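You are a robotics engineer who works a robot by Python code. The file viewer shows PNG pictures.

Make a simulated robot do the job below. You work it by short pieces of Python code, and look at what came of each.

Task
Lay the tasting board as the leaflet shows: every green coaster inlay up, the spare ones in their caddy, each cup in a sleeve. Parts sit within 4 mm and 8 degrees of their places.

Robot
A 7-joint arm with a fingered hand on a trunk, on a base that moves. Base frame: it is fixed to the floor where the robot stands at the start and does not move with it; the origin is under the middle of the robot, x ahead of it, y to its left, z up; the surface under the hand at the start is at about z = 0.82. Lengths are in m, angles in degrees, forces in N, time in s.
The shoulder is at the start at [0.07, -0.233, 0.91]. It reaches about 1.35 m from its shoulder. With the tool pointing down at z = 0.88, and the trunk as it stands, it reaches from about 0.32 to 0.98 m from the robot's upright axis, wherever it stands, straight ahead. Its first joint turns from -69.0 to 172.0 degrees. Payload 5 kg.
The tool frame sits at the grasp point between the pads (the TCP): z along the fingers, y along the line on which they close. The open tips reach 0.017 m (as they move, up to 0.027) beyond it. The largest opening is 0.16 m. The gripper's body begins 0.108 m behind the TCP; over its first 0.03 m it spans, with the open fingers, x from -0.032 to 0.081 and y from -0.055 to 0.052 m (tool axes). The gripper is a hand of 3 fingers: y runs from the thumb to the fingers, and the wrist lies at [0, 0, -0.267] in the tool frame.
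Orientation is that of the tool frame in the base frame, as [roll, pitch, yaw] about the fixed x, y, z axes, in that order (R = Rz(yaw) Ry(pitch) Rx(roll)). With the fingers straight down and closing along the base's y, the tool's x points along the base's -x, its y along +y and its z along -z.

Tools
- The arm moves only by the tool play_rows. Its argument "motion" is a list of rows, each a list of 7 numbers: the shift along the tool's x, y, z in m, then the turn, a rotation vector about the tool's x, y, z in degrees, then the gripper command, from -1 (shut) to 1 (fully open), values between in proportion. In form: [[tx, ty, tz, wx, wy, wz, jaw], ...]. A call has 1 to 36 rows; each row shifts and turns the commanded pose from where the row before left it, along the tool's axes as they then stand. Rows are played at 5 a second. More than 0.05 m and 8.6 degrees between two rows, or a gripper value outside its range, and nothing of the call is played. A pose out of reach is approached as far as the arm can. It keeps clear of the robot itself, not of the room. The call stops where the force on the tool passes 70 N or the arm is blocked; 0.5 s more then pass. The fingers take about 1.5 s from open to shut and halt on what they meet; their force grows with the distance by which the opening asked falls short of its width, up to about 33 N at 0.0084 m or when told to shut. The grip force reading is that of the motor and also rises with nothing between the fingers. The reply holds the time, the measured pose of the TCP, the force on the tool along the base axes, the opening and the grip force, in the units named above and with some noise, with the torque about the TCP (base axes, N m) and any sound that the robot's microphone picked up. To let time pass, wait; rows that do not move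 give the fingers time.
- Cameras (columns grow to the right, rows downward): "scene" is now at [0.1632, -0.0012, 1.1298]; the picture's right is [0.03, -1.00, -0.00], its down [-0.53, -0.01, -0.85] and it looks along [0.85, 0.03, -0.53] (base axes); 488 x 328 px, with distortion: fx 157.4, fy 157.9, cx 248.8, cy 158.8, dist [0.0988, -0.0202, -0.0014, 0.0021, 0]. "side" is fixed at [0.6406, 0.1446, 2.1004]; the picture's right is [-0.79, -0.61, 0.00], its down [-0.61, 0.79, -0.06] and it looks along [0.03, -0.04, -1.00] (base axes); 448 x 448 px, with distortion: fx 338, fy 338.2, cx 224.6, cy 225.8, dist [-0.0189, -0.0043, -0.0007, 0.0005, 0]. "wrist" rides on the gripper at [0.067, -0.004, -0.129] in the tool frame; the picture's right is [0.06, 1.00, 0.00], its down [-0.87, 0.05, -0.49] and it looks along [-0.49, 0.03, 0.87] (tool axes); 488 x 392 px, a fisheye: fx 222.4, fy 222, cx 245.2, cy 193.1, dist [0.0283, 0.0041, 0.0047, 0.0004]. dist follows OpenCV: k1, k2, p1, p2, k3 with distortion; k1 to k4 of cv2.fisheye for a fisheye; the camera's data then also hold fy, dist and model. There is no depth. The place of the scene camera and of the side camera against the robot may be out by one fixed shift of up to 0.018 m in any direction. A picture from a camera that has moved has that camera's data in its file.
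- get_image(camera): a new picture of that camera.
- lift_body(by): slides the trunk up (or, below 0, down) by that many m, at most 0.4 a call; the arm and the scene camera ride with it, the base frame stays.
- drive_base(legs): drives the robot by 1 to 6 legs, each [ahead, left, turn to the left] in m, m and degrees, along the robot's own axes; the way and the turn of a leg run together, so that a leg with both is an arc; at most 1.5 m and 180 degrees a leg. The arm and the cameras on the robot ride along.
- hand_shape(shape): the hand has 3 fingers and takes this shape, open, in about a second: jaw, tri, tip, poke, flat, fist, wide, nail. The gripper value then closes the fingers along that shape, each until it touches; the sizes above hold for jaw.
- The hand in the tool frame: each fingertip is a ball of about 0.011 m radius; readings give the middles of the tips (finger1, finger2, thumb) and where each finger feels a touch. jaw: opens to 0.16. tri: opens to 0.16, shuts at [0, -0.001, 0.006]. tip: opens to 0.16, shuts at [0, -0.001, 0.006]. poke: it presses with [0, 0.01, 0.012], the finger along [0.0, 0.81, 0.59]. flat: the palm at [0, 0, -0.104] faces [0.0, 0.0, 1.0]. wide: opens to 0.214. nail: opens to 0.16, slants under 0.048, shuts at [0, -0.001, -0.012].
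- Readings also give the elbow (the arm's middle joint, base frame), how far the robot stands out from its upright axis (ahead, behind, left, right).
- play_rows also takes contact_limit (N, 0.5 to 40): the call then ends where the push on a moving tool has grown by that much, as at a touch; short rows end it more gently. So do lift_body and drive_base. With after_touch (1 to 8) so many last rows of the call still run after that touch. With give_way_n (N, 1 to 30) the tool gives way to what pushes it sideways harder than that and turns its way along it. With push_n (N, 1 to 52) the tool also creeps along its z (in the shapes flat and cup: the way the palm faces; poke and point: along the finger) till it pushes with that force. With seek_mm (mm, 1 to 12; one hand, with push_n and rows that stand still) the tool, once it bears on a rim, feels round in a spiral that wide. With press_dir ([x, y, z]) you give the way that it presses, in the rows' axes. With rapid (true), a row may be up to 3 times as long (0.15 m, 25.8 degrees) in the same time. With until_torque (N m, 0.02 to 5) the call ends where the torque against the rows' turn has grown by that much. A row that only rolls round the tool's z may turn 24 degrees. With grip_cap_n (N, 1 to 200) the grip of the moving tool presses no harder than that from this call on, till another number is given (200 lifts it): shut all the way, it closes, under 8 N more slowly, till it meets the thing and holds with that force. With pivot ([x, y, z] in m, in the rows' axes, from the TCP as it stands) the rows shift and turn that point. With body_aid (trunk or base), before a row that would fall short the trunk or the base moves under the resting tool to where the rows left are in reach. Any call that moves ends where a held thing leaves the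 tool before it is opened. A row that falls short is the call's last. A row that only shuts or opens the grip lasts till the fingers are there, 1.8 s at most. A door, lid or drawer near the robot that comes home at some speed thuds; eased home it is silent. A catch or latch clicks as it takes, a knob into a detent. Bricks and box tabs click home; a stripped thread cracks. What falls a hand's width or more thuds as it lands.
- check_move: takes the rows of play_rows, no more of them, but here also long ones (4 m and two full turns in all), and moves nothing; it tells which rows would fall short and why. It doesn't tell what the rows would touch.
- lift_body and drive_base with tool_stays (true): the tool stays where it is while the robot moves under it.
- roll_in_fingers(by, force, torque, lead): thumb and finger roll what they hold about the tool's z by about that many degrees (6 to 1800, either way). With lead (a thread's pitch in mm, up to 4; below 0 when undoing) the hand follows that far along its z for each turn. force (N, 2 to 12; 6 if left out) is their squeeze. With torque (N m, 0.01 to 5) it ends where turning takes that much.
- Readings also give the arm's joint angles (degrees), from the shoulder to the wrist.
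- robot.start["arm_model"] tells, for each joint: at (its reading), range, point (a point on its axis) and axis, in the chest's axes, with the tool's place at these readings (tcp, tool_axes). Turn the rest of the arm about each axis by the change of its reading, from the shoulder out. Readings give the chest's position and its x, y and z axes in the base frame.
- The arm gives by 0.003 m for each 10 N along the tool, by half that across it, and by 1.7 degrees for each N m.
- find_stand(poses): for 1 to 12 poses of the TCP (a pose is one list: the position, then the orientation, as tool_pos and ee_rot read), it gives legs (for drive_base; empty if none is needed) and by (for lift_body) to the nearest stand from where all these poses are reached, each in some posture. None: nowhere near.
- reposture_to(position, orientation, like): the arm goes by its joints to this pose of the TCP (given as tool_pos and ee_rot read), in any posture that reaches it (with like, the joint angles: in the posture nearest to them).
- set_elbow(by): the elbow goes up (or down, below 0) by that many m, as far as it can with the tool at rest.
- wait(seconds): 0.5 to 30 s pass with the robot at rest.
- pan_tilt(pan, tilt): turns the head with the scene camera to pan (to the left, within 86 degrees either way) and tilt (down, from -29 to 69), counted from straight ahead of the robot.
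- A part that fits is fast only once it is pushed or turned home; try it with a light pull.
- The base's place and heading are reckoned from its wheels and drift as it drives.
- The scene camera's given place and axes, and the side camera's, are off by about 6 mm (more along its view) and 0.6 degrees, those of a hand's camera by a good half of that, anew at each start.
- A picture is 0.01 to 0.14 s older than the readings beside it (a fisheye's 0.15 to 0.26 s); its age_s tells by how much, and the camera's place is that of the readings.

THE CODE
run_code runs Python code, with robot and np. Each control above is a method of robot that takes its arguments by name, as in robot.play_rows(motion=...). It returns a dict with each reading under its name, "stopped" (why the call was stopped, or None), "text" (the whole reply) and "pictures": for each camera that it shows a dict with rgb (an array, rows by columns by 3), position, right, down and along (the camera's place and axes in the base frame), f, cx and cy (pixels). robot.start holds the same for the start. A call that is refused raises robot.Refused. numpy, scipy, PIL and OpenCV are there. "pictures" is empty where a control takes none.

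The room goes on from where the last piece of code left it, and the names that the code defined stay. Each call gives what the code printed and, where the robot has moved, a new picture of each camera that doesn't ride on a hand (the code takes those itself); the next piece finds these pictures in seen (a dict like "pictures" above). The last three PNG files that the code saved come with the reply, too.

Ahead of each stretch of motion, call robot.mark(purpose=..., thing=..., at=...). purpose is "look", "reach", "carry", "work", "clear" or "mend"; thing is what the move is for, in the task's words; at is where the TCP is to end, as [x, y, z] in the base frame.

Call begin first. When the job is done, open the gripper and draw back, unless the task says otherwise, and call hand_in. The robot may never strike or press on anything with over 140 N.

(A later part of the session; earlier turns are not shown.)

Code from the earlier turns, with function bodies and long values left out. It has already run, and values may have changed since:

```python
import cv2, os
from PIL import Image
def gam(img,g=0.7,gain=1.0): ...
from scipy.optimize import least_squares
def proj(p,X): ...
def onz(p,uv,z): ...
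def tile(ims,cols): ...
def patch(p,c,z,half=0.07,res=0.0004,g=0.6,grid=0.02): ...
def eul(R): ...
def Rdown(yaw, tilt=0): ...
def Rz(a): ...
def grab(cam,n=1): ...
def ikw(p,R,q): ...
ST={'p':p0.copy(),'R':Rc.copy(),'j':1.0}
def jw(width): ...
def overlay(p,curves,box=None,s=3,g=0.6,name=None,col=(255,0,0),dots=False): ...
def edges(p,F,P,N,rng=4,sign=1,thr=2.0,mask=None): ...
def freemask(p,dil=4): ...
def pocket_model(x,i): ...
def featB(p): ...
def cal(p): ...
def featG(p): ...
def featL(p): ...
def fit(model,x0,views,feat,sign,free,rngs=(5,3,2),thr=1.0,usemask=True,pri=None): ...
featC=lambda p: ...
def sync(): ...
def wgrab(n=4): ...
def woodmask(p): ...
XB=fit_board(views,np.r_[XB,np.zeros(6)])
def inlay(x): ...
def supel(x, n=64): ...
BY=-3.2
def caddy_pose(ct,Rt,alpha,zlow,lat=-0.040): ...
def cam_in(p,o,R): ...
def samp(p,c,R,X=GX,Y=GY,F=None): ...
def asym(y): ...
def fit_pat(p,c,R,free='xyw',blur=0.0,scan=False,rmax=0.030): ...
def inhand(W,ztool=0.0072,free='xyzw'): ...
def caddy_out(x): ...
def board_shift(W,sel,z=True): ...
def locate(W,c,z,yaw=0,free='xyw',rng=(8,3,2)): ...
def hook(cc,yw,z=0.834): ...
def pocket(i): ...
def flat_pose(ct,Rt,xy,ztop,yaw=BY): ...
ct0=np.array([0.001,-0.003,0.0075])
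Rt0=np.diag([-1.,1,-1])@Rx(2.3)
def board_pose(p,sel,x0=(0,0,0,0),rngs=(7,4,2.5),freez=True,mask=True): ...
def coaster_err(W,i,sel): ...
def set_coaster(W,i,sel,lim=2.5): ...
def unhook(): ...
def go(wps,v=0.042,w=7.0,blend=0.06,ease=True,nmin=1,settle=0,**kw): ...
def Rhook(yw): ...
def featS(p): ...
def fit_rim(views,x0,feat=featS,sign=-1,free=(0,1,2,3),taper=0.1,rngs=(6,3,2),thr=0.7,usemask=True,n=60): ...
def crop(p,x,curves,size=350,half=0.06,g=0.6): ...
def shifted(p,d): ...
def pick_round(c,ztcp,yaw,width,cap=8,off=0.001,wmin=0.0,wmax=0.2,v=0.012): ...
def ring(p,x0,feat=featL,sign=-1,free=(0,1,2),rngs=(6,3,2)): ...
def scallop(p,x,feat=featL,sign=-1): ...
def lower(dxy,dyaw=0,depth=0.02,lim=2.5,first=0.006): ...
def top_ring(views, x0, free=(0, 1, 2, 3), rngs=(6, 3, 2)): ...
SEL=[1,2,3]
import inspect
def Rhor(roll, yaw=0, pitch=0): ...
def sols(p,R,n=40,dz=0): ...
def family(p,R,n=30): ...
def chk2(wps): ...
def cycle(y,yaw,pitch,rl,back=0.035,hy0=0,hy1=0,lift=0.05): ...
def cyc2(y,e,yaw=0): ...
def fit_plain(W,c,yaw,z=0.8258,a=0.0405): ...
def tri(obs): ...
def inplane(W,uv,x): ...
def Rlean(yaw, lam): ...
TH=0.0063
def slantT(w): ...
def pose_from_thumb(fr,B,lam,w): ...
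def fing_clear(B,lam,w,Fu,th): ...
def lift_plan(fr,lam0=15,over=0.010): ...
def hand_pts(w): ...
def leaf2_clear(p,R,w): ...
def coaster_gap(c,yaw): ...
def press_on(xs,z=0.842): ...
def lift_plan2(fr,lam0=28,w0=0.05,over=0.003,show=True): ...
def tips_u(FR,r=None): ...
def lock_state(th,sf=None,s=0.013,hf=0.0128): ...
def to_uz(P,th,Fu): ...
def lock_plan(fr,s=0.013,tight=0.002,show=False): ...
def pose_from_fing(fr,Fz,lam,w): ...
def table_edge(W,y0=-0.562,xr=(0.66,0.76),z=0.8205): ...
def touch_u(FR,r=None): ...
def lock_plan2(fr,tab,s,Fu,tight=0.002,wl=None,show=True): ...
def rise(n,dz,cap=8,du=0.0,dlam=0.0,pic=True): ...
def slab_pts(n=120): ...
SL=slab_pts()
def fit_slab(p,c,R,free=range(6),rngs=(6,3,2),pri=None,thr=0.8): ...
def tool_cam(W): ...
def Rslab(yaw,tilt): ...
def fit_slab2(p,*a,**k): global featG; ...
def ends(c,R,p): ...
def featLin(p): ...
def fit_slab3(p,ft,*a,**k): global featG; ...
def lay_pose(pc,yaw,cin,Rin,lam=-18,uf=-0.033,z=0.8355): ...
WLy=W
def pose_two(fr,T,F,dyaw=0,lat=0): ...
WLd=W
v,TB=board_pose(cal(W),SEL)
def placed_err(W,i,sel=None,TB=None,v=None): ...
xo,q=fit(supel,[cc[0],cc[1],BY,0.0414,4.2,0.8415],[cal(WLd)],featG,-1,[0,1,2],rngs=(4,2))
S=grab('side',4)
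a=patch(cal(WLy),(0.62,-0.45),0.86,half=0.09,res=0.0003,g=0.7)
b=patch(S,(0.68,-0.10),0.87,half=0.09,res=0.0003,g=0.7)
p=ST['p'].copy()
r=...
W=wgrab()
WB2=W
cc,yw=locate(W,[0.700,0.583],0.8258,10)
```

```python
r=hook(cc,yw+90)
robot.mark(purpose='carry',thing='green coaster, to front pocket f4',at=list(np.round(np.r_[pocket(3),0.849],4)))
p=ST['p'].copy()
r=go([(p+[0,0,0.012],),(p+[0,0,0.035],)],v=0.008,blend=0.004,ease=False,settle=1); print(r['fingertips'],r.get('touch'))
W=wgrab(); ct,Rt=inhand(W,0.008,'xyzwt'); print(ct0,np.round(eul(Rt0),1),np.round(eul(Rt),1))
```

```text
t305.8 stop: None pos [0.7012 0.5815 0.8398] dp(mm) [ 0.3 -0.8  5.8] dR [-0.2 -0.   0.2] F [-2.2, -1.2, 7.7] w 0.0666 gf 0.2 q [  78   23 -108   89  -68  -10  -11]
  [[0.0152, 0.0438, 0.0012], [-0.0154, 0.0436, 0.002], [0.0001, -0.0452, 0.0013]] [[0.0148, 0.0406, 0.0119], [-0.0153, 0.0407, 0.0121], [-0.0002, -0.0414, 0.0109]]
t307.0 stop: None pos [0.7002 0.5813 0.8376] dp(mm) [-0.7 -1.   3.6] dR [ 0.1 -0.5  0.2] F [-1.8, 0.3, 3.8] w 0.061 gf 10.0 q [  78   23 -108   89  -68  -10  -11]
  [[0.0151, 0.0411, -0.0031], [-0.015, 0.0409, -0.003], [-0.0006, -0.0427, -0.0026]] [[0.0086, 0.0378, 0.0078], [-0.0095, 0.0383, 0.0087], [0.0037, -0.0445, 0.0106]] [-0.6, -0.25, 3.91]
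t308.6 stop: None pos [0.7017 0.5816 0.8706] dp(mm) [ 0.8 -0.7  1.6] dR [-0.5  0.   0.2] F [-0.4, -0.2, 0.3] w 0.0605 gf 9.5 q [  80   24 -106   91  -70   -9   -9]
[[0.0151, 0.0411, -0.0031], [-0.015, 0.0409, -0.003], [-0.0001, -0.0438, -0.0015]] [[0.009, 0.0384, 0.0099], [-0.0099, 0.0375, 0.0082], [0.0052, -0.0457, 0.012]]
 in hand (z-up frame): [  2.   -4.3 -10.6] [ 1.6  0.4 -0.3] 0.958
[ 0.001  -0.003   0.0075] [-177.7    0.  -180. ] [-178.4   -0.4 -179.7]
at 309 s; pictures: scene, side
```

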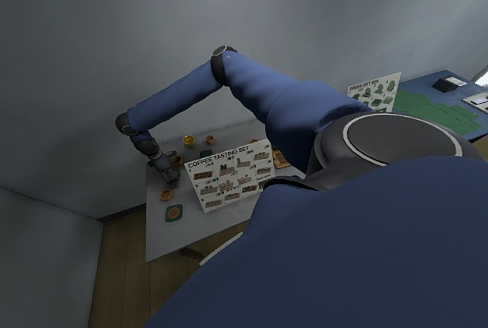

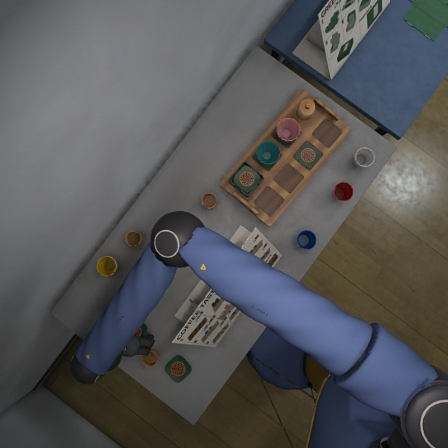

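```python
sync()
pf,Rf=flat_pose(ct,Rt,pocket(3),0.8425,BY+90); print(pf,eul(Rf))
r=go([([0.72,0.55,0.93],),([0.77,0.42,0.94],),([0.77,0.05,0.94],),([0.63,-0.11,0.925],Rf),([pf[0]-0.004,-0.39,0.905],),(pf+[-0.003,0,0.04],),(pf+[-0.001,0,0.014],)],v=0.04,blend=0.06,settle=2); print(r['fingertips'],r.get('touch'))
W=wgrab(); e,ea,*_=coaster_err(W,3,[2,3])
Image.fromarray(gam(cv2.resize(W['f32'],None,fx=2,fy=2,interpolation=cv2.INTER_CUBIC).clip(0,255),0.7)).save('w.png')
```

```text
[ 0.5818 -0.4358  0.853 ] [-178.418     0.3943  -92.9363]
t316.1 stop: None pos [ 0.5795 -0.4343  0.8623] dp(mm) [-1.3  1.5 -4.7] dR [ 0.2 -0.2  0.1] F [-0.4, 0.0, -0.3] w 0.061 gf 10.0 q [  81  110 -121   91  -49    2  -82]
[[0.0149, 0.041, -0.0017], [-0.015, 0.0409, -0.003], [0.0007, -0.0425, -0.0029]] [[0.0086, 0.0387, 0.009], [-0.0084, 0.0394, 0.0089], [0.0062, -0.0455, 0.0108]]
 board dx,dy,dyaw,dz [ 2.37 -0.14 -0.88 -0.  ] med 0.0 0
 in hand (z-up frame): [  1.2  -3.4 -11.5] [ 0.8  0.7 -0.4] 0.691
 off pocket mm [-3.2 -0.1  8.5] deg [-1.   0.1  0.9]
at 316 s; pictures: scene, side, w.png
```

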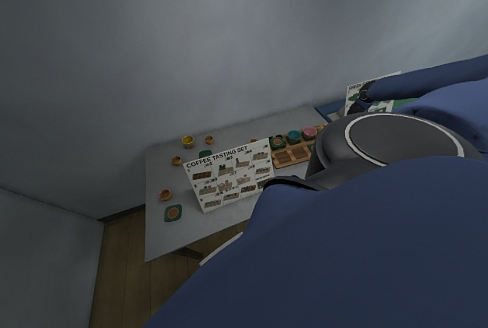

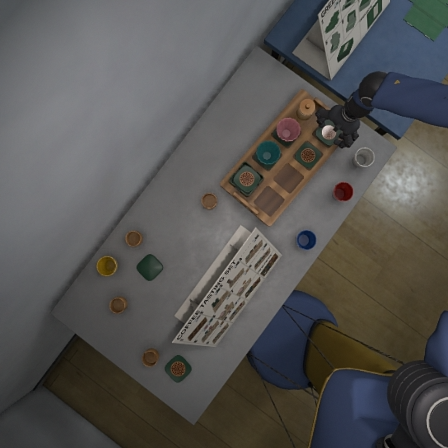

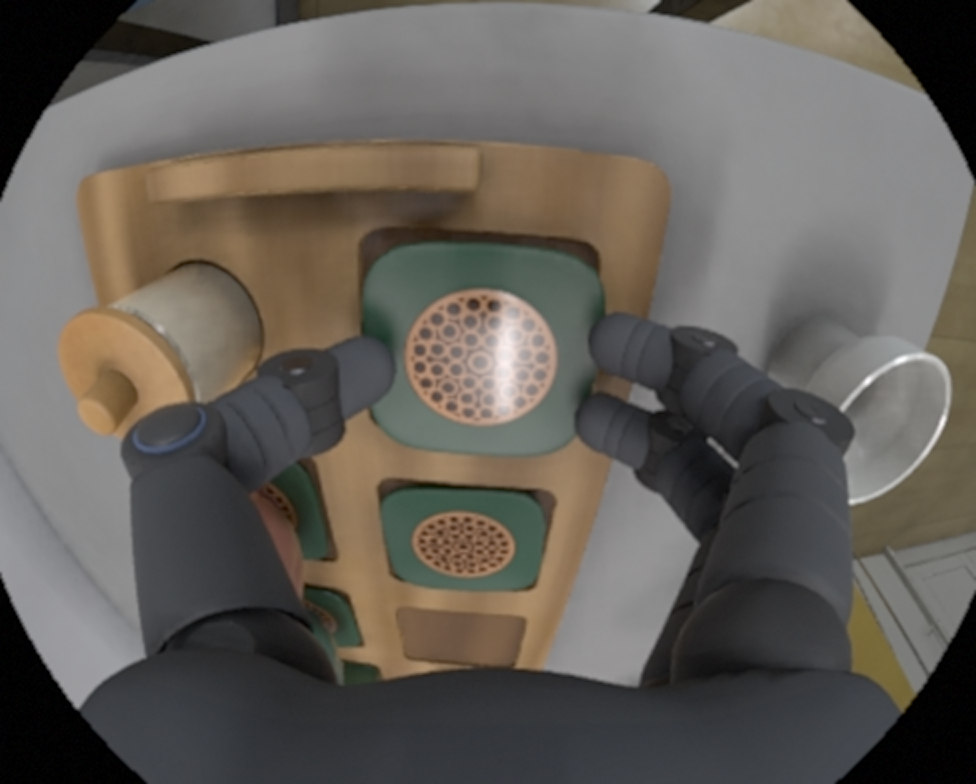

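```python
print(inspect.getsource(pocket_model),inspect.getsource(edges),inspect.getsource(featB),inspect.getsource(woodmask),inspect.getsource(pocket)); print(XB)
BO=(pocket(0)+pocket(3))/2; RBd=Rz(BY)[:2,:2]
def featW(p): f=np.log(p['f32']+5); return 100*(f[...,0]-f[...,2])
def side_pts(k,d,z=0.8375):
    # k: 0 front, 1 back, 2 right, 3 left ; d: offset in the board frame
    if k<2: y=np.arange(-0.225,0.226,0.006); P=np.c_[np.full_like(y,d),y]; N=np.tile([-1,0] if k==0 else [1,0],(len(y),1))
    else: x=np.r_[np.arange(-0.045,-0.01,0.004),np.arange(0.13,0.165,0.004)]; P=np.c_[x,np.full_like(x,d)]; N=np.tile([0,-1] if k==2 else [0,1],(len(x),1))
    return np.c_[P@RBd.T+BO,np.full(len(P),z)],np.c_[N@RBd.T,np.zeros(len(P))]
def side_edges(p,F,P,N,rg,m):
    e,n,ok=edges(p,F,P,N,rg,-1,2.0,m); d=P-p['position']; ok&=((N*d).sum(1)>-0.002)&(np.linalg.norm(d,axis=1)<0.33)&(d@p['along']>0); return e,n,ok
for nm in ['WLy','WLd','WL2','WL','WP']:
    p=cal(globals()[nm]); v,TB=board_pose(p,[1,2,3] if nm!='WP' else [0,1,2]); F=featW(p); m=freemask(p); out=[]
    for k,d0 in enumerate((-0.061,0.177,-0.245,0.245)):
        d=d0
        for rg in(8,4,2):
            P,N=side_pts(k,d); e,n,ok=side_edges(p,F,TB(P),N,rg,m)
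            if ok.sum()<4: break
            so=least_squares(lambda x:((proj(p,TB(side_pts(k,x[0]*1e-3)[0]))-e)*n).sum(1)[ok],[d*1e3],loss='cauchy',f_scale=0.5); d=so.x[0]*1e-3
        else: out.append((k,round(d,4),int(ok.sum()),round(float(np.median(np.abs(so.fun))),2)))
    print(nm,out)
```

```text
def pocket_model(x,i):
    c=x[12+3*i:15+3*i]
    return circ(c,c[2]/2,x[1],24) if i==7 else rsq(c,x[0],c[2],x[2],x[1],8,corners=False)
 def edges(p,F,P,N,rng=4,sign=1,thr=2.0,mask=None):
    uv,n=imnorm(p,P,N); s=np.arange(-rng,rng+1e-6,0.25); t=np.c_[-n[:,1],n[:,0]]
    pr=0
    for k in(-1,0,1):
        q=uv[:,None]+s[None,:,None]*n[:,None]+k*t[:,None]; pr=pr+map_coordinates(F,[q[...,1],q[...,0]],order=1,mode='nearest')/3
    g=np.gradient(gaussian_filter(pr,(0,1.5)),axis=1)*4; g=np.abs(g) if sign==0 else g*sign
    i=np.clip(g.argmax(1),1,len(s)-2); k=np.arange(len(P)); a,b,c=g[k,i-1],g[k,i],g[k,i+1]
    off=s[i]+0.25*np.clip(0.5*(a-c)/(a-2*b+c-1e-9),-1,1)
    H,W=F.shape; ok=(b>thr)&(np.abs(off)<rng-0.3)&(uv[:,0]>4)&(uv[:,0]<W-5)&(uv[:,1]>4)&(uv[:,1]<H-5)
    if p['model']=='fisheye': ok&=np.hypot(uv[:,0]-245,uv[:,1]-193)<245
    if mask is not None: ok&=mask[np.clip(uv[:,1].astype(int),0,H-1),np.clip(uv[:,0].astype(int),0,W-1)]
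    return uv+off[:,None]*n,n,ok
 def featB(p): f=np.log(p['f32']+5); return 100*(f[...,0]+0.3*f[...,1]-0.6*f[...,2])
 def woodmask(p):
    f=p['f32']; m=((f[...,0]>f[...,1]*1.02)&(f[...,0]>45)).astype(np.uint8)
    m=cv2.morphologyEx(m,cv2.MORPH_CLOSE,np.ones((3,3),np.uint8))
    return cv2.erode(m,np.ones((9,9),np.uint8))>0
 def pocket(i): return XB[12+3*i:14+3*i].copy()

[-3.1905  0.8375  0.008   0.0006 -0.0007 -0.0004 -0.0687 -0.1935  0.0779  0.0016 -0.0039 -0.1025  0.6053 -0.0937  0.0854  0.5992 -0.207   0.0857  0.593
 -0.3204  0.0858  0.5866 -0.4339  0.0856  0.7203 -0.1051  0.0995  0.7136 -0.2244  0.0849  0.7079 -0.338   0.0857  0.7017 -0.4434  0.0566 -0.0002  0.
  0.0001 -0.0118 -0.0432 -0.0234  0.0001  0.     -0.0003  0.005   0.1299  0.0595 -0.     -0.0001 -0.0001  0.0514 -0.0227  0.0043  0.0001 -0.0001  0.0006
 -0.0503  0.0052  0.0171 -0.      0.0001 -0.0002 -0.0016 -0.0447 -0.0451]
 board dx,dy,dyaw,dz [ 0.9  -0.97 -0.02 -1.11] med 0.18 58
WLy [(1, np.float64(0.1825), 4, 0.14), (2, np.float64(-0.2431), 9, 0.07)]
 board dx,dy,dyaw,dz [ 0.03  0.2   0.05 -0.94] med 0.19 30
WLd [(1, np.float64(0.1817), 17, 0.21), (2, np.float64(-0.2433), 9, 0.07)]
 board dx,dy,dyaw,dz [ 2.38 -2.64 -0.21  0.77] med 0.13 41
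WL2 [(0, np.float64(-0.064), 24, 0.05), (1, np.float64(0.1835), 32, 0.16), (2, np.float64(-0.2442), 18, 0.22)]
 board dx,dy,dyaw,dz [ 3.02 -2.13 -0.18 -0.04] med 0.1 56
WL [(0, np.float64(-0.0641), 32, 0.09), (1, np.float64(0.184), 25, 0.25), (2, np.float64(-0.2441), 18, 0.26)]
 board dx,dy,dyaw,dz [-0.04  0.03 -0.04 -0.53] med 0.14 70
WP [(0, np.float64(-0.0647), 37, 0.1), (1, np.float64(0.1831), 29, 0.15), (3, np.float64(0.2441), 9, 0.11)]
at 316 s; pictures: none, as the robot has not moved
```

```python
SD=(-0.0643,0.1833,-0.2440,0.2441)
def board_pose(p,sel,x0=(0,0,0,0),rngs=(7,4,2.5),freez=True,mask=True):
    F=featB(p); Fw=featW(p); m=woodmask(p) if mask else None; fm=freemask(p); v=np.array(x0,float); c0=np.array([0.655,-0.27,0])
    M=[pocket_model(XB,i) for i in sel]; S_=[side_pts(k,SD[k]) for k in range(4)]
    Pa=np.vstack([a for a,b in M]) if M else np.zeros((0,3)); Na=np.vstack([b for a,b in M]) if M else np.zeros((0,3)); Pb=np.vstack([a for a,b in S_]); Nb=np.vstack([b for a,b in S_]); P0=np.vstack([Pa,Pb]); k=len(Pa)
    def mod(v): return (P0-c0)@Rz(v[2]).T+c0+np.array([v[0],v[1],v[3]])/1e3
    for rg in rngs:
        P=mod(v); e2,n2,ok2=side_edges(p,Fw,P[k:],Nb,rg,fm)
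        if k: e1,n1,ok1=edges(p,F,P[:k],Na,rg,1,1.5,m); e,n,ok=np.vstack([e1,e2]),np.vstack([n1,n2]),np.r_[ok1,ok2]
        else: e,n,ok=e2,n2,ok2
        s=least_squares(lambda u:np.r_[((proj(p,mod(u))-e)*n).sum(1)[ok],u[3]*(0.15 if freez else 100)],v,loss='cauchy',f_scale=0.5); v=s.x
    print(' board dx,dy,dyaw,dz',np.round(v,2),'med',np.round(np.median(np.abs(s.fun)),2),ok[:k].sum(),ok[k:].sum())
    if ok.sum()<15: raise RuntimeError('board not seen')
    return v,(lambda P:(np.asarray(P)-c0)@Rz(v[2]).T+c0+np.array([v[0],v[1],v[3]])/1e3)
WF4=W
e,ea,c_,R_,t_,v=coaster_err(W,3,[1]); v,TB=board_pose(cal(W),[1])
pm,Rm=W['tool']
o=overlay(cal(W),[TB(pocket_model(XB,i)[0]) for i in (1,2,3,7)]+[TB(side_pts(k,SD[k])[0]) for k in range(3)]+[pm+(c_+(SL[:120]-[0,0,TH/2])@R_.T)@Rm.T],(20,40,400,340),2.6,0.7,'w.png',dots=True)
```

```text
board dx,dy,dyaw,dz [ 1.02  0.69 -0.14 -1.49] med 0.16 24 62
 in hand (z-up frame): [  1.2  -3.4 -11.5] [ 0.8  0.7 -0.4] 0.691
 off pocket mm [-3.9 -0.1  9.9] deg [-1.   0.1  0.1]
 board dx,dy,dyaw,dz [ 1.02  0.69 -0.14 -1.49] med 0.16 24 62
at 316 s; pictures: w.png
```

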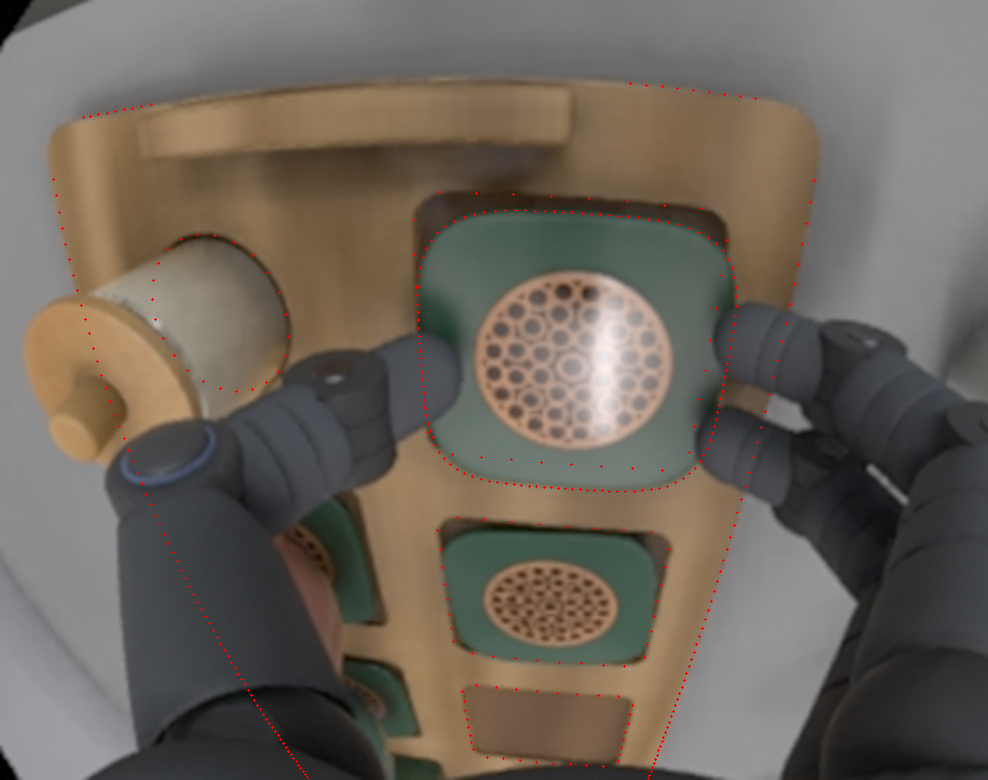

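```python
e,ea,W=set_coaster(WF4,3,[1])
Image.fromarray(gam(cv2.resize(W['f32'][60:300,100:400],None,fx=3,fy=3,interpolation=cv2.INTER_CUBIC).clip(0,255),0.7)).save('w.png')
```

```text
board dx,dy,dyaw,dz [ 1.02  0.69 -0.14 -1.49] med 0.16 24 62
 in hand (z-up frame): [  1.2  -3.4 -11.5] [ 0.8  0.7 -0.4] 0.691
 off pocket mm [-3.9 -0.1  9.9] deg [-1.   0.1  0.1]
t317.8 stop: stopped in row 5: the force on the tool changed by as much as was asked; the commanded pose now lies on the row's line, as far along as the tool got pos [ 0.5838 -0.4342  0.8507] dp(mm) [0.2 0.1 4.3] dR [0.1 0.1 0. ] F [-0.1, -0.1, -0.9] w 0.061 gf 10.2 q [  81  109 -122   90  -48    4  -81]
  [[0.0105, 0.0392, 0.0087], [-0.0093, 0.0391, 0.0083], [0.0063, -0.0444, 0.0116]]
 board dx,dy,dyaw,dz [ 2.15  0.06 -0.09 -1.05] med 0.14 20 63
 in hand (z-up frame): [  0.8  -4.5 -10.8] [ 0.5  0.8 -0.4] 0.664
 off pocket mm [ 0.   0.2 -1.4] deg [-0.2 -0.   0. ]
at 318 s; pictures: scene, side, w.png
```

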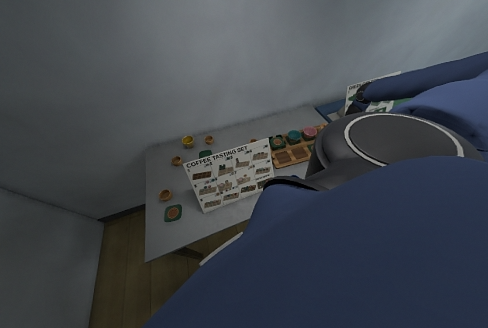

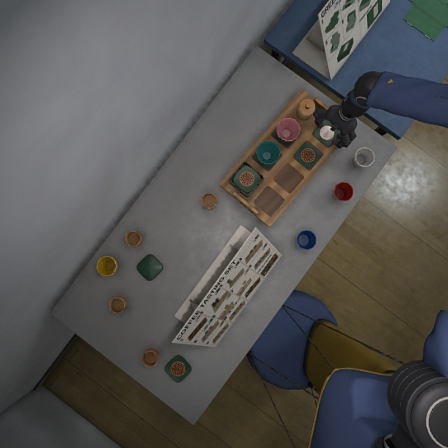

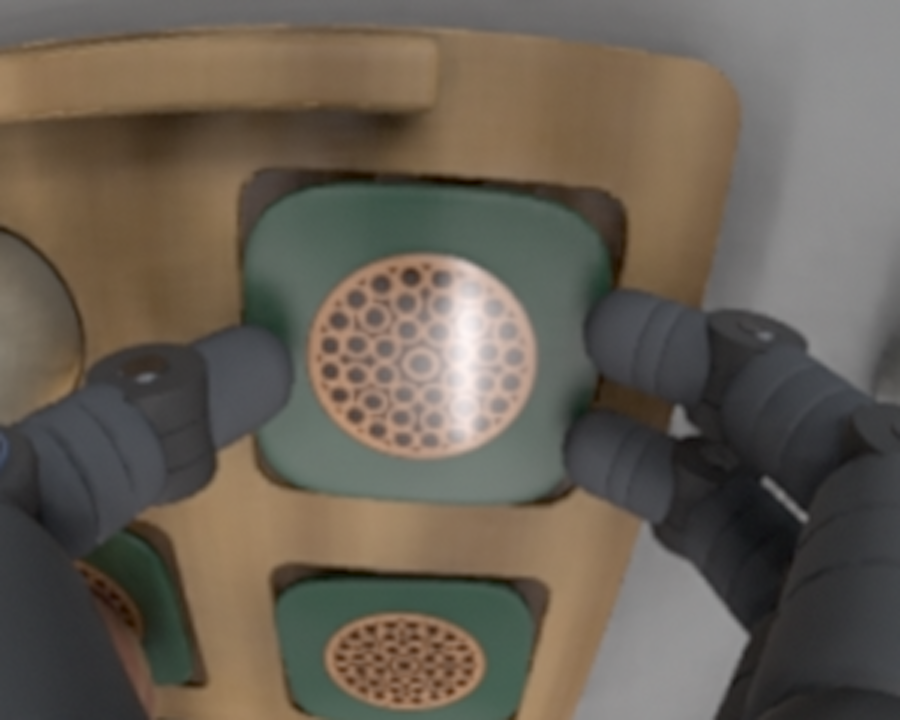

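```python
robot.mark(purpose='clear',thing='green coaster in f4',at=[0.584,-0.434,0.883])
r=unhook(); W=wgrab(); placed_err(W,3,[1]); 
robot.mark(purpose='reach',thing='green coaster',at=[0.494,0.608,0.834])
sync()
r=go([([0.585,-0.42,0.93],),([0.63,-0.11,0.94],),([0.77,0.05,0.95],),([0.76,0.56,0.95],Rhook(80)),([0.60,0.64,0.94],),([0.494,0.608,0.915],),([0.494,0.608,0.864],)],v=0.046,blend=0.07,settle=2)
W=wgrab(); WC2=W; cc,yw=locate(W,[0.494,0.608],0.8258,-10)
Image.fromarray(gam(cv2.resize(W['f32'],None,fx=2,fy=2,interpolation=cv2.INTER_CUBIC).clip(0,255),0.7)).save('w.png')
```

```text
t319.3 stop: None pos [ 0.5828 -0.4352  0.8819] dp(mm) [-1.  -1.  -0.8] dR [0. 0. 0.] F [0.3, 0.2, 0.1] w 0.0663 gf 0.0 q [  80  111 -117   92  -52    3  -82]
 board dx,dy,dyaw,dz [ 0.73 -2.18 -0.19  2.33] med 0.17 32 60
 off mm [0.2 0.7 0. ] yaw 0.0 0.658 | free [ 0.3  1.  -0.8] [ 0.2  0.3 -3.3] 0.659
t326.4 stop: None pos [0.4999 0.609  0.8642] dp(mm) [5.9 1.  0.2] dR [-0.2  0.2 -0.2] F [0.1, -0.4, -0.1] w 0.0663 gf 0.0 q [  82   15 -114  108  -67  -15   36]
 coaster [0.4953 0.6043 0.8258] [ 0.   0.  -8.7] score 0.909 r 0.0276 (0.04, 40)
at 326 s; pictures: scene, side, w.png
```

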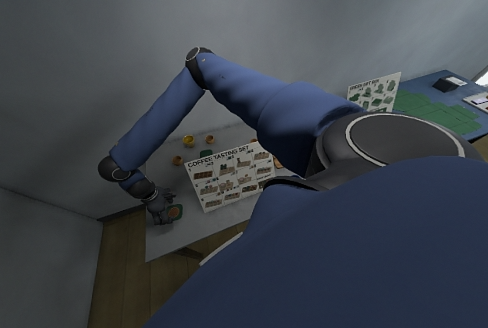

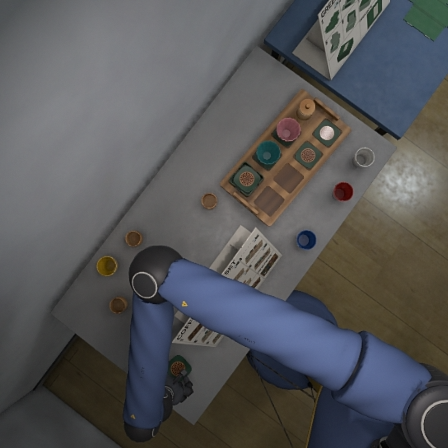

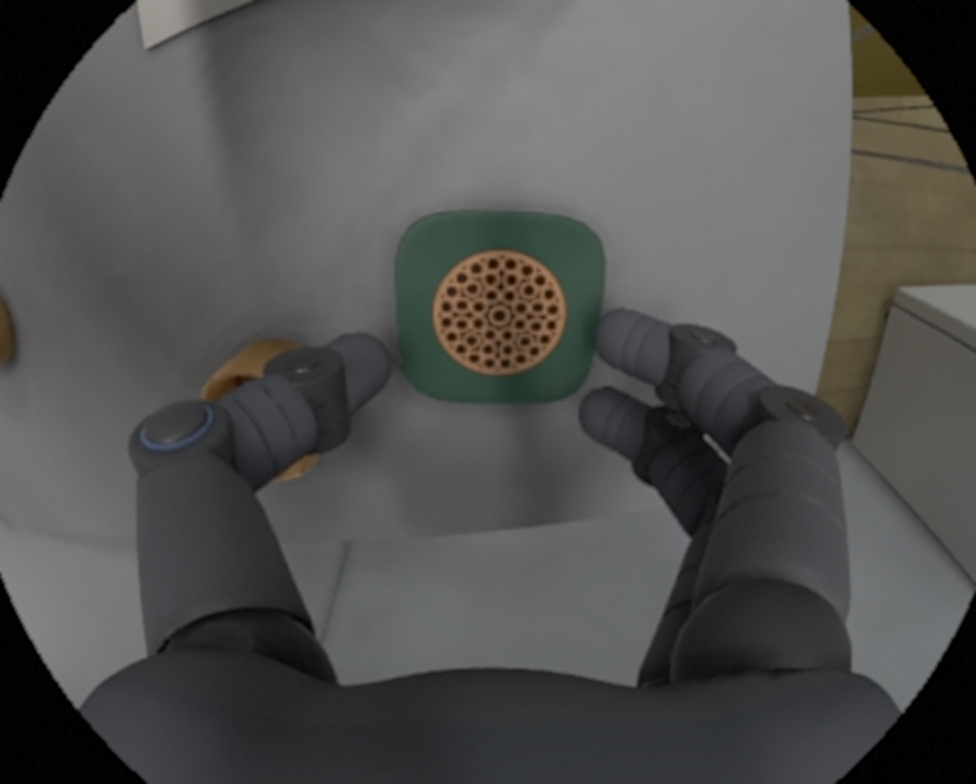

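```python
r=hook(cc,yw+90)
robot.mark(purpose='carry',thing='green coaster, to front pocket f1',at=list(np.round(np.r_[pocket(0),0.85],4)))
p=ST['p'].copy()
r=go([(p+[0,0,0.012],),(p+[0,0,0.035],)],v=0.008,blend=0.004,ease=False,settle=1); print(r['fingertips'],r.get('touch'))
W=wgrab(); ct,Rt=inhand(W,0.008,'xyzwt')
```

```text
t327.9 stop: None pos [0.4937 0.6067 0.8374] dp(mm) [-0.4  2.2  3.4] dR [ 0.1 -0.3  0. ] F [-0.8, 1.6, 10.1] w 0.066 gf 0.1 q [  80   15 -116  107  -65  -17   34]
  [[0.0157, 0.0432, 0.0017], [-0.0149, 0.0445, 0.0012], [0.0002, -0.045, 0.0003]] [[0.0155, 0.0404, 0.011], [-0.0149, 0.0404, 0.0108], [-0.0007, -0.0426, 0.0102]]
t329.2 stop: None pos [0.4932 0.6049 0.836 ] dp(mm) [-0.9  0.4  2. ] dR [-0.1 -0.6  0. ] F [-1.2, -1.0, 7.5] w 0.0603 gf 10.2 q [  80   14 -116  107  -65  -17   34]
  [[0.015, 0.0406, -0.0037], [-0.0153, 0.0405, -0.0037], [-0.0002, -0.0428, -0.0027]] [[0.009, 0.0388, 0.0088], [-0.0097, 0.0394, 0.0083], [0.0018, -0.0438, 0.0101]] [-0.22, -0.28, 6.21]
t331.3 stop: None pos [0.4933 0.6041 0.8694] dp(mm) [-0.8 -0.4  0.4] dR [-0.  -0.1  0. ] F [0.2, 0.1, -0.7] w 0.0602 gf 9.9 q [  82   15 -114  110  -67  -15   36]
[[0.015, 0.0406, -0.0037], [-0.0153, 0.0405, -0.0037], [0.0003, -0.0432, -0.0019]] [[0.0097, 0.0391, 0.0083], [-0.0091, 0.0381, 0.0074], [0.0032, -0.0457, 0.0117]]
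 in hand (z-up frame): [-2.  -4.1 -9.3] [ 1.8  0.4 -0.2] 0.927
at 331 s; pictures: scene, side
```

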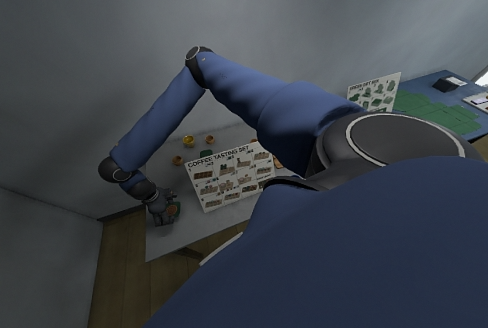

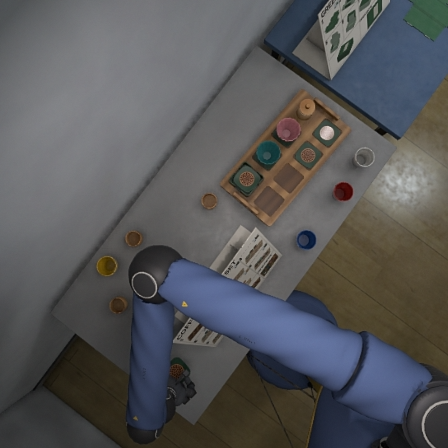

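```python
sync()
pf,Rf=flat_pose(ct,Rt,pocket(0),0.8425,BY+90); print(pf,eul(Rf))
r=go([([0.50,0.615,0.93],),([0.60,0.64,0.94],),([0.77,0.55,0.94],),([0.77,0.04,0.94],),([pf[0]+0.01,-0.10,0.925],Rf),(pf+[-0.003,0,0.04],),(pf+[-0.001,0,0.015],)],v=0.04,blend=0.06,settle=2); print(r['fingertips'],r.get('touch'))
W=wgrab(); WF1=W; e,ea,c_,R_,t_,v=coaster_err(W,0,[1]); v,TB=board_pose(cal(W),[1]); pm,Rm=W['tool']
o=overlay(cal(W),[TB(pocket_model(XB,i)[0]) for i in (0,1,2)]+[TB(side_pts(k,SD[k])[0]) for k in (0,1,3)]+[pm+(c_+(SL[:120]-[0,0,TH/2])@R_.T)@Rm.T],(20,10,400,330),2.6,0.7,'w.png',dots=True)
```

```text
[ 0.6011 -0.0915  0.8517] [-178.2108    0.3472  -93.0152]
t338.6 stop: None pos [ 0.6002 -0.0897  0.8658] dp(mm) [ 0.1  1.8 -0.9] dR [ 0.1 -0.2  0. ] F [0.0, -0.1, 0.0] w 0.0602 gf 10.1 q [  91   96 -129  119  -54  -19  -45]
[[0.0149, 0.0418, -0.0033], [-0.0153, 0.0416, -0.0031], [-0.0002, -0.0436, -0.0034]] [[0.0094, 0.039, 0.0083], [-0.009, 0.0393, 0.0091], [0.0032, -0.0445, 0.0122]]
 board dx,dy,dyaw,dz [-0.12 -0.21 -0.15 -0.16] med 0.25 14 46
 in hand (z-up frame): [-2.6 -3.5 -9.6] [ 1.2  0.2 -0.3] 0.737
 off pocket mm [-1.8  1.4 13.9] deg [-0.8 -0.4  0.1]
 board dx,dy,dyaw,dz [-0.12 -0.21 -0.15 -0.16] med 0.25 14 46
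at 339 s; pictures: scene, side, w.png
```

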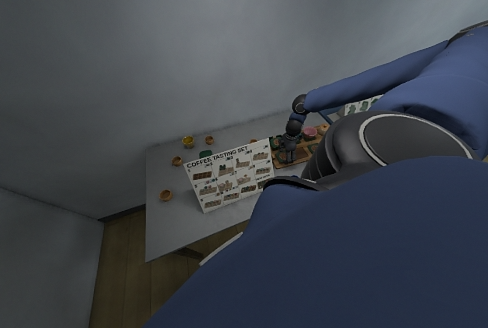

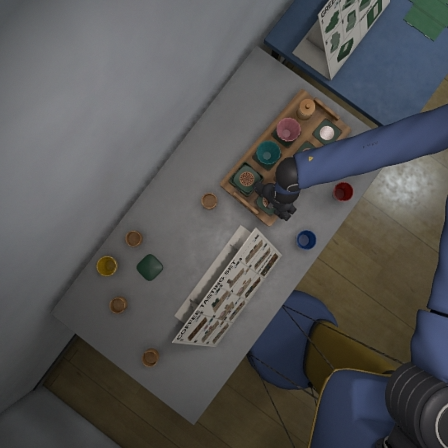

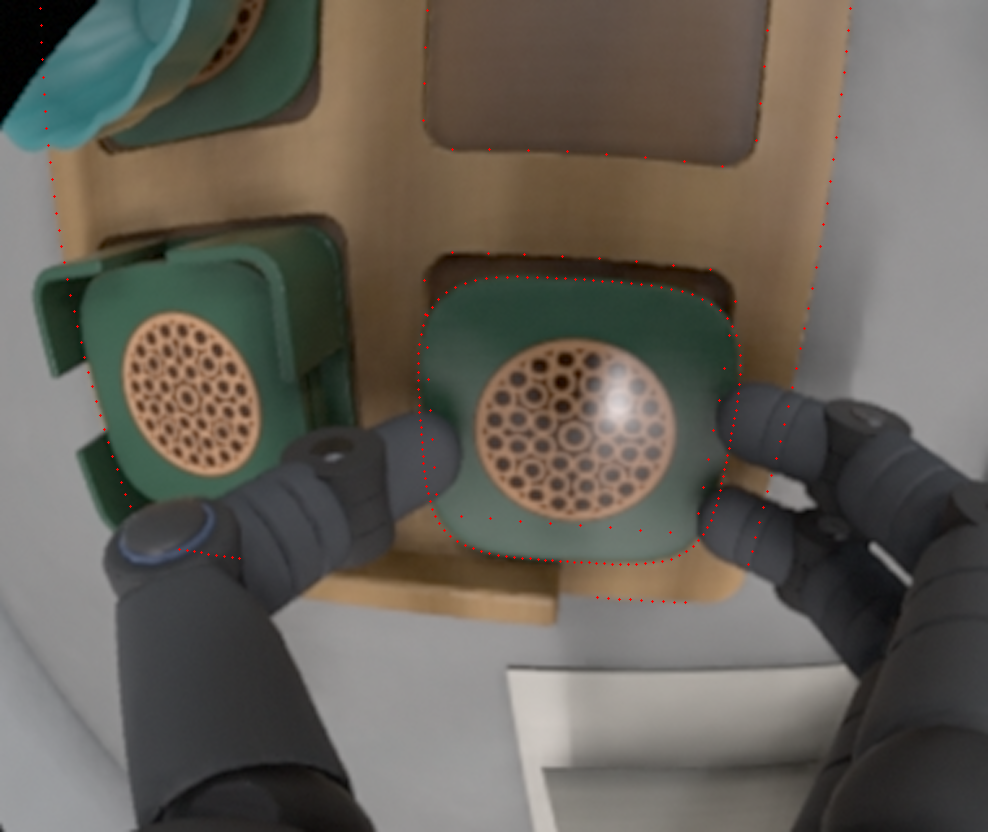

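```python
e,ea,W=set_coaster(WF1,0,[1])
Image.fromarray(gam(cv2.resize(W['f32'][60:300,60:400],None,fx=3,fy=3,interpolation=cv2.INTER_CUBIC).clip(0,255),0.7)).save('w.png')
```

```text
board dx,dy,dyaw,dz [-0.12 -0.21 -0.15 -0.16] med 0.25 14 46
 in hand (z-up frame): [-2.6 -3.5 -9.6] [ 1.2  0.2 -0.3] 0.737
 off pocket mm [-1.8  1.4 13.9] deg [-0.8 -0.4  0.1]
t340.5 stop: stopped in row 6: the force on the tool changed by as much as was asked; the commanded pose now lies on the row's line, as far along as the tool got pos [ 0.604  -0.0927  0.849 ] dp(mm) [ 1.9 -1.6  3.1] dR [ 0.1 -0.2  0.2] F [-0.7, 0.3, -0.8] w 0.0602 gf 9.9 q [  90   94 -130  117  -52  -18  -45]
  [[0.009, 0.0391, 0.0082], [-0.0097, 0.0388, 0.0081], [0.0024, -0.0436, 0.011]]
 board dx,dy,dyaw,dz [-0.82 -0.03 -0.17  0.4 ] med 0.18 14 37
 in hand (z-up frame): [-2.2 -1.8 -8.1] [ 1.4  0.2 -0.2] 0.747
 off pocket mm [ 0.8 -1.3 -1.9] deg [ 0.  -0.1  0.2]
at 340 s; pictures: scene, side, w.png
```

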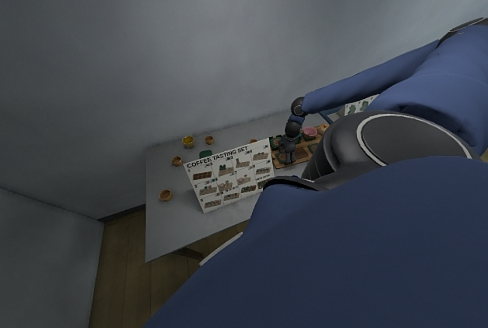

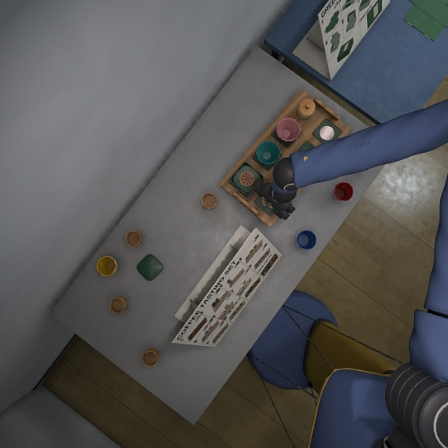

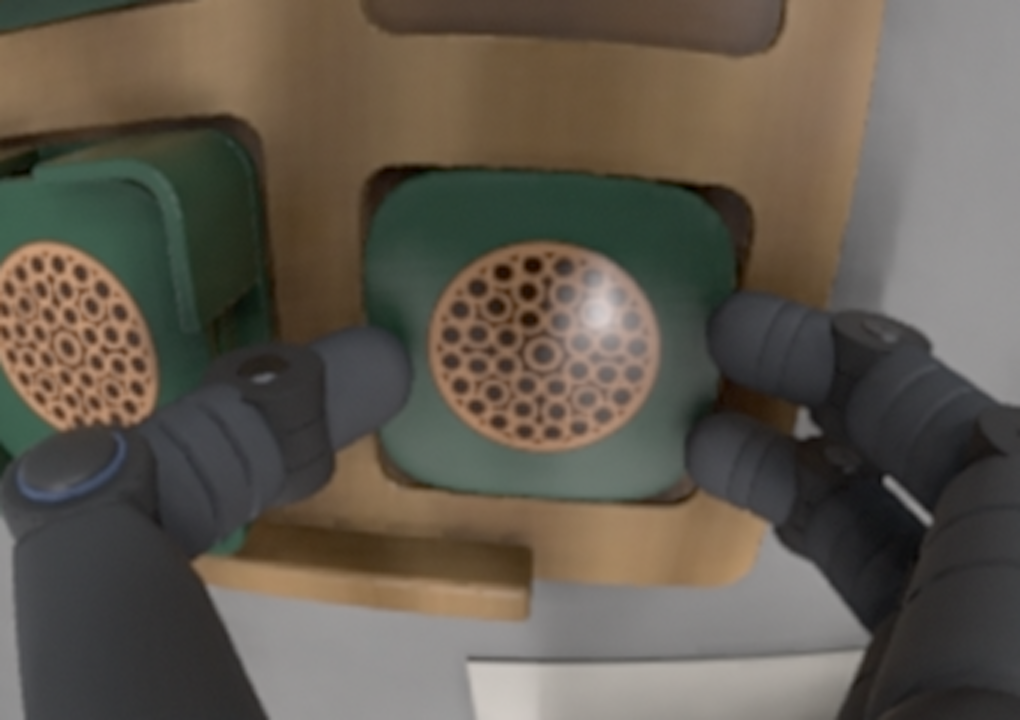

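```python
robot.mark(purpose='clear',thing='green coaster in f1',at=[0.604,-0.093,0.882])
r=unhook(); W=wgrab(); WF1b=W; placed_err(W,0,[1])
for uv in [(140,262),(175,270),(260,271),(330,257)]: print(onz(cal(WC2),np.array(uv,float),0.8195))
for uv in [(150,265),(230,281),(320,287)]: print(onz(cal(WB2),np.array(uv,float),0.8195))
sync()
fr=(np.array([0.708,0.718]),180,0.8195); L=lock_plan(fr)[:4]
print(chk2([([0.77,0.05,0.95],Rdown(130)),([0.808,0.37,0.86],Rdown(169)),([0.708,0.55,0.84],Rdown(180)),([0.708,0.718,0.84],)]+[(a,b) for a,b,c in L]+[([0.708,0.69,0.86],),([0.74,0.5,0.95],Rdown(150)),([0.77,0.05,0.95],Rdown(60)),([0.6,-0.23,0.88],Rlean(BY,-18))])['text'])
print(np.round(ikw(L[0][0],L[0][1],np.array([80,24,-107,91,-69,-9,-89.]))[0]))
```

```text
t342.7 stop: None pos [ 0.602  -0.0931  0.8788] dp(mm) [-2.  -0.4 -2.2] dR [0.  0.3 0. ] F [-0.9, -0.1, 0.5] w 0.0667 gf 0.1 q [  86   96 -122  119  -56  -17  -44]
 board dx,dy,dyaw,dz [-0.01 -0.42 -0.16  1.72] med 0.16 15 47
 off mm [ 1.5 -1.7  0. ] yaw 0.1 0.628 | free [ 1.5 -1.2 -1. ] [-0.5 -0.2 -3.3] 0.632
[0.6417 0.7199 0.8195]
[0.5995 0.7355 0.8195]
[0.4978 0.7473 0.8195]
[0.4134 0.7391 0.8195]
[0.7789 0.7345 0.8195]
[0.6797 0.7361 0.8195]
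[0.5593 0.7302 0.8195]
every row is in reach
fingertips at the last pose, as now bent (base frame): [[0.586, -0.188, 0.866], [0.616, -0.19, 0.865], [0.596, -0.273, 0.895]]
[  79.   -7. -121.   50.  -78.    9.  -95.]
at 343 s; pictures: scene, side
```

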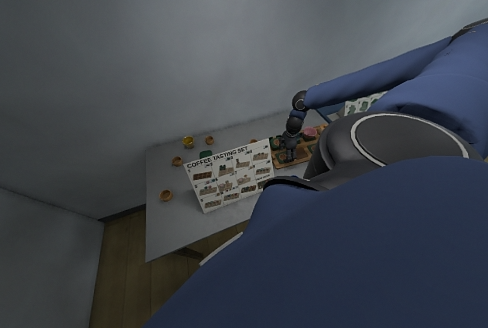

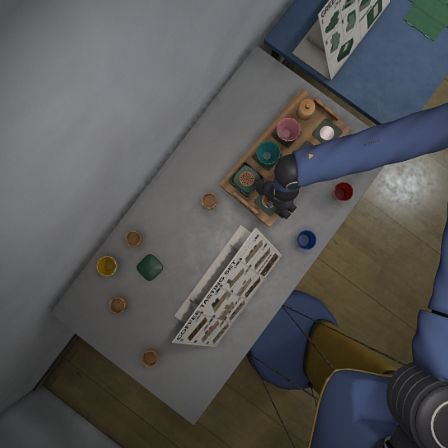

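```python
S=grab('side',4)
for nm,y0,sg,xr in (('right',-0.553,-1,(0.40,0.70)),('left',0.75,1,(0.60,0.85))):
    xs_=np.arange(*xr,0.01); mod=lambda v:(np.c_[xs_,np.full_like(xs_,v[0]),np.full_like(xs_,0.8195)],np.tile([0,sg,0.],(len(xs_),1)))
    print(nm,fit(mod,[y0],[S],featL,-1,[0],rngs=(4,2),usemask=False))
print('D in side',fit(supel,[0.815,0.38,-11,0.0405,4.2,0.825],[S],featG,-1,[0,1,2],rngs=(4,2),usemask=False))
sync()
robot.mark(purpose='reach',thing='face-down green coaster',at=[0.808,0.37,0.841])
r=go([([0.607,-0.09,0.935],)],v=0.025,ease=False)
r=robot.hand_shape(shape='jaw'); LAST=r; ST['j']=1.0
r=go([([0.70,-0.07,0.95],Rdown(100),jw(0.066)),([0.79,0.06,0.95],Rdown(130)),([0.808,0.37,0.92],Rdown(169)),([0.808,0.37,0.858],)],v=0.046,blend=0.06,settle=2,grip_cap_n=200)
W=wgrab(); WD=W; xs,q=fit(supel,[0.808,0.37,169,0.0404,4.06,0.8258],[cal(W)],featC,1,[0,1,2],rngs=(9,5,3,2)); print(xs,q)
o=overlay(cal(W),[supel(xs)[0]],(20,10,460,330),2.2,0.7,'w.png',dots=True)
```

```text
right (array([-0.5586]), (0.23, 28))
left (array([0.7478]), (0.33, 25))
D in side (array([ 0.8131,  0.3829, -7.6108,  0.0405,  4.2   ,  0.825 ]), (0.06, 64))
t343.8 stop: None pos [ 0.6072 -0.088   0.9367] dp(mm) [0.2 2.  1.7] dR [-0.  0. -0.] F [-0.1, -0.8, -0.6] w 0.0667 gf 0.0 q [  87   98 -115  123  -65  -15  -42]
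t349.6 stop: None pos [0.809  0.3682 0.8573] dp(mm) [ 1.  -1.8 -0.7] dR [-0.3 -0.  -0.3] F [0.5, -0.5, -0.6] w 0.0663 gf 0.2 q [  82   42 -111   92  -64   -8  -95]
[  0.8085   0.3753 172.1647   0.0404   4.06     0.8258] (0.1, 21)
at 350 s; pictures: scene, side, w.png
```

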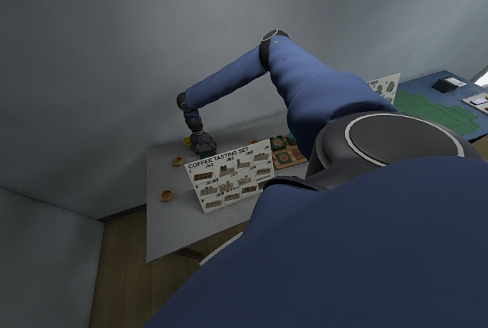

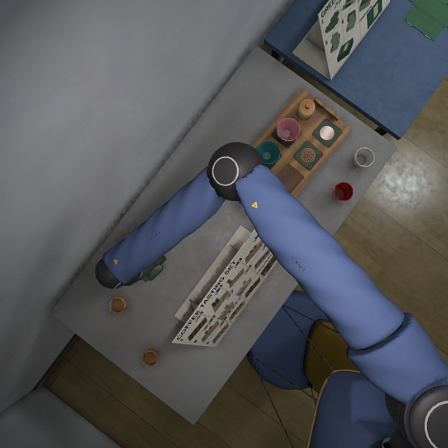

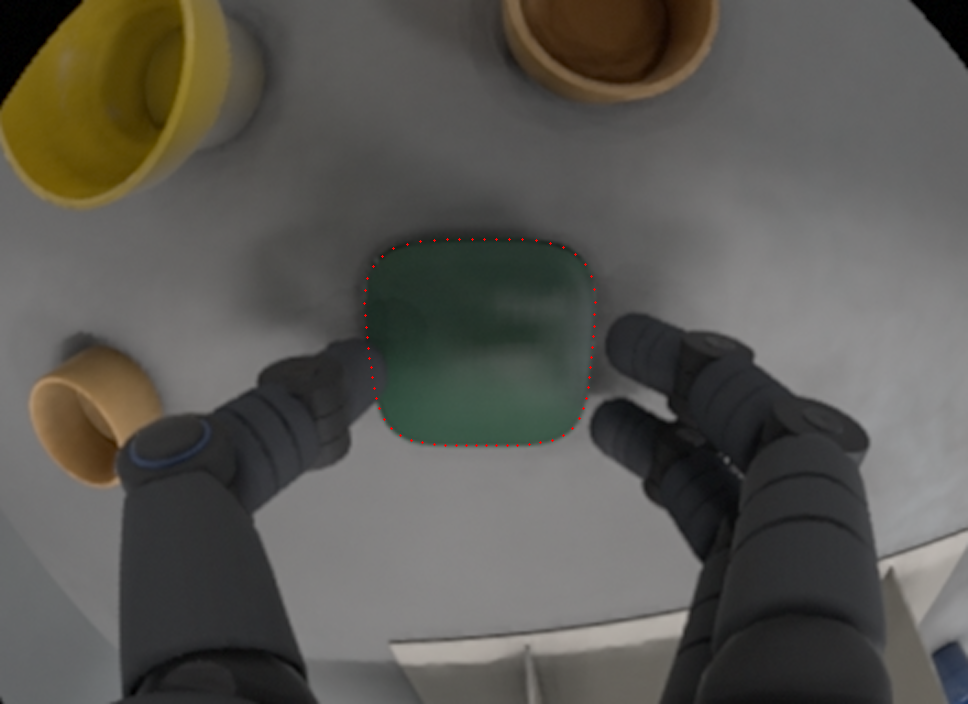

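```python
r=press_on(xs,0.8415)
robot.mark(purpose='work',thing='face-down green coaster, slide to the table edge',at=[0.708,0.709,0.841])
z=ST['p'][2]
r=go([([0.795,0.40,z],Rdown(195)),([0.715,0.52,z],Rdown(200)),([0.708,0.60,z],Rdown(184)),([0.708,0.709,z],Rdown(180))],v=0.018,w=6,blend=0.04,settle=2,push_n=3); print(r['fingertips'],r.get('touch'),r.get('mean force'))
W=wgrab(); WE=W; xs,q=fit(supel,[0.708,0.710,180,0.0404,4.06,0.8258],[cal(W)],featC,1,[0,1,2],rngs=(8,4,2)); print(xs,q)
def left_edge(W,y0=0.739):
    X=np.r_[np.arange(0.76,0.86,0.004)]; mod=lambda v:(np.c_[X,np.full_like(X,v[0]),np.full_like(X,0.8195)],np.tile([0,1.,0],(len(X),1)))
    v,q=fit(mod,[y0],[cal(W)],lambda p:featL(p)-featW(p),-1,[0],rngs=(7,3),usemask=False); print(' left edge',v,q); return v[0]
ye=left_edge(W)
o=overlay(cal(W),[supel(xs)[0],np.array([[x,ye,0.8195] for x in np.arange(0.5,0.95,0.005)])],(20,10,460,330),2.2,0.7,'w.png',dots=True)
```

```text
t350.6 stop: None pos [0.8079 0.3756 0.8424] dp(mm) [-0.5  1.1  0.9] dR [-0.2  0.2  0.1] F [-0.4, -0.2, 1.9] w 0.0664 gf 0.0 q [  80   41 -112   91  -62   -8  -98]
[[0.0152, 0.043, 0.0063], [-0.0147, 0.043, 0.0061], [0.0005, -0.0452, 0.0049]] [[0.0146, 0.0395, 0.0149], [-0.0152, 0.0393, 0.0155], None]
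t356.3 stop: None pos [0.7063 0.7101 0.8408] dp(mm) [-1.7  1.1 -0.7] dR [ 0.2  0.1 -0. ] F [0.3, -0.2, 1.8] w 0.0669 gf 0.2 q [  78   11 -106   74  -69   -7  -92]
[[0.0152, 0.0439, 0.0067], [-0.0147, 0.043, 0.0061], [0.0005, -0.0452, 0.0049]] [[0.0152, 0.039, 0.0146], [-0.0152, 0.0381, 0.0151], None] [-0.06, -0.67, 2.11]
[  0.7095   0.7108 178.4964   0.0404   4.06     0.8258] (0.17, 25)
 left edge [0.7394] (0.29, 16)
at 356 s; pictures: scene, side, w.png
```

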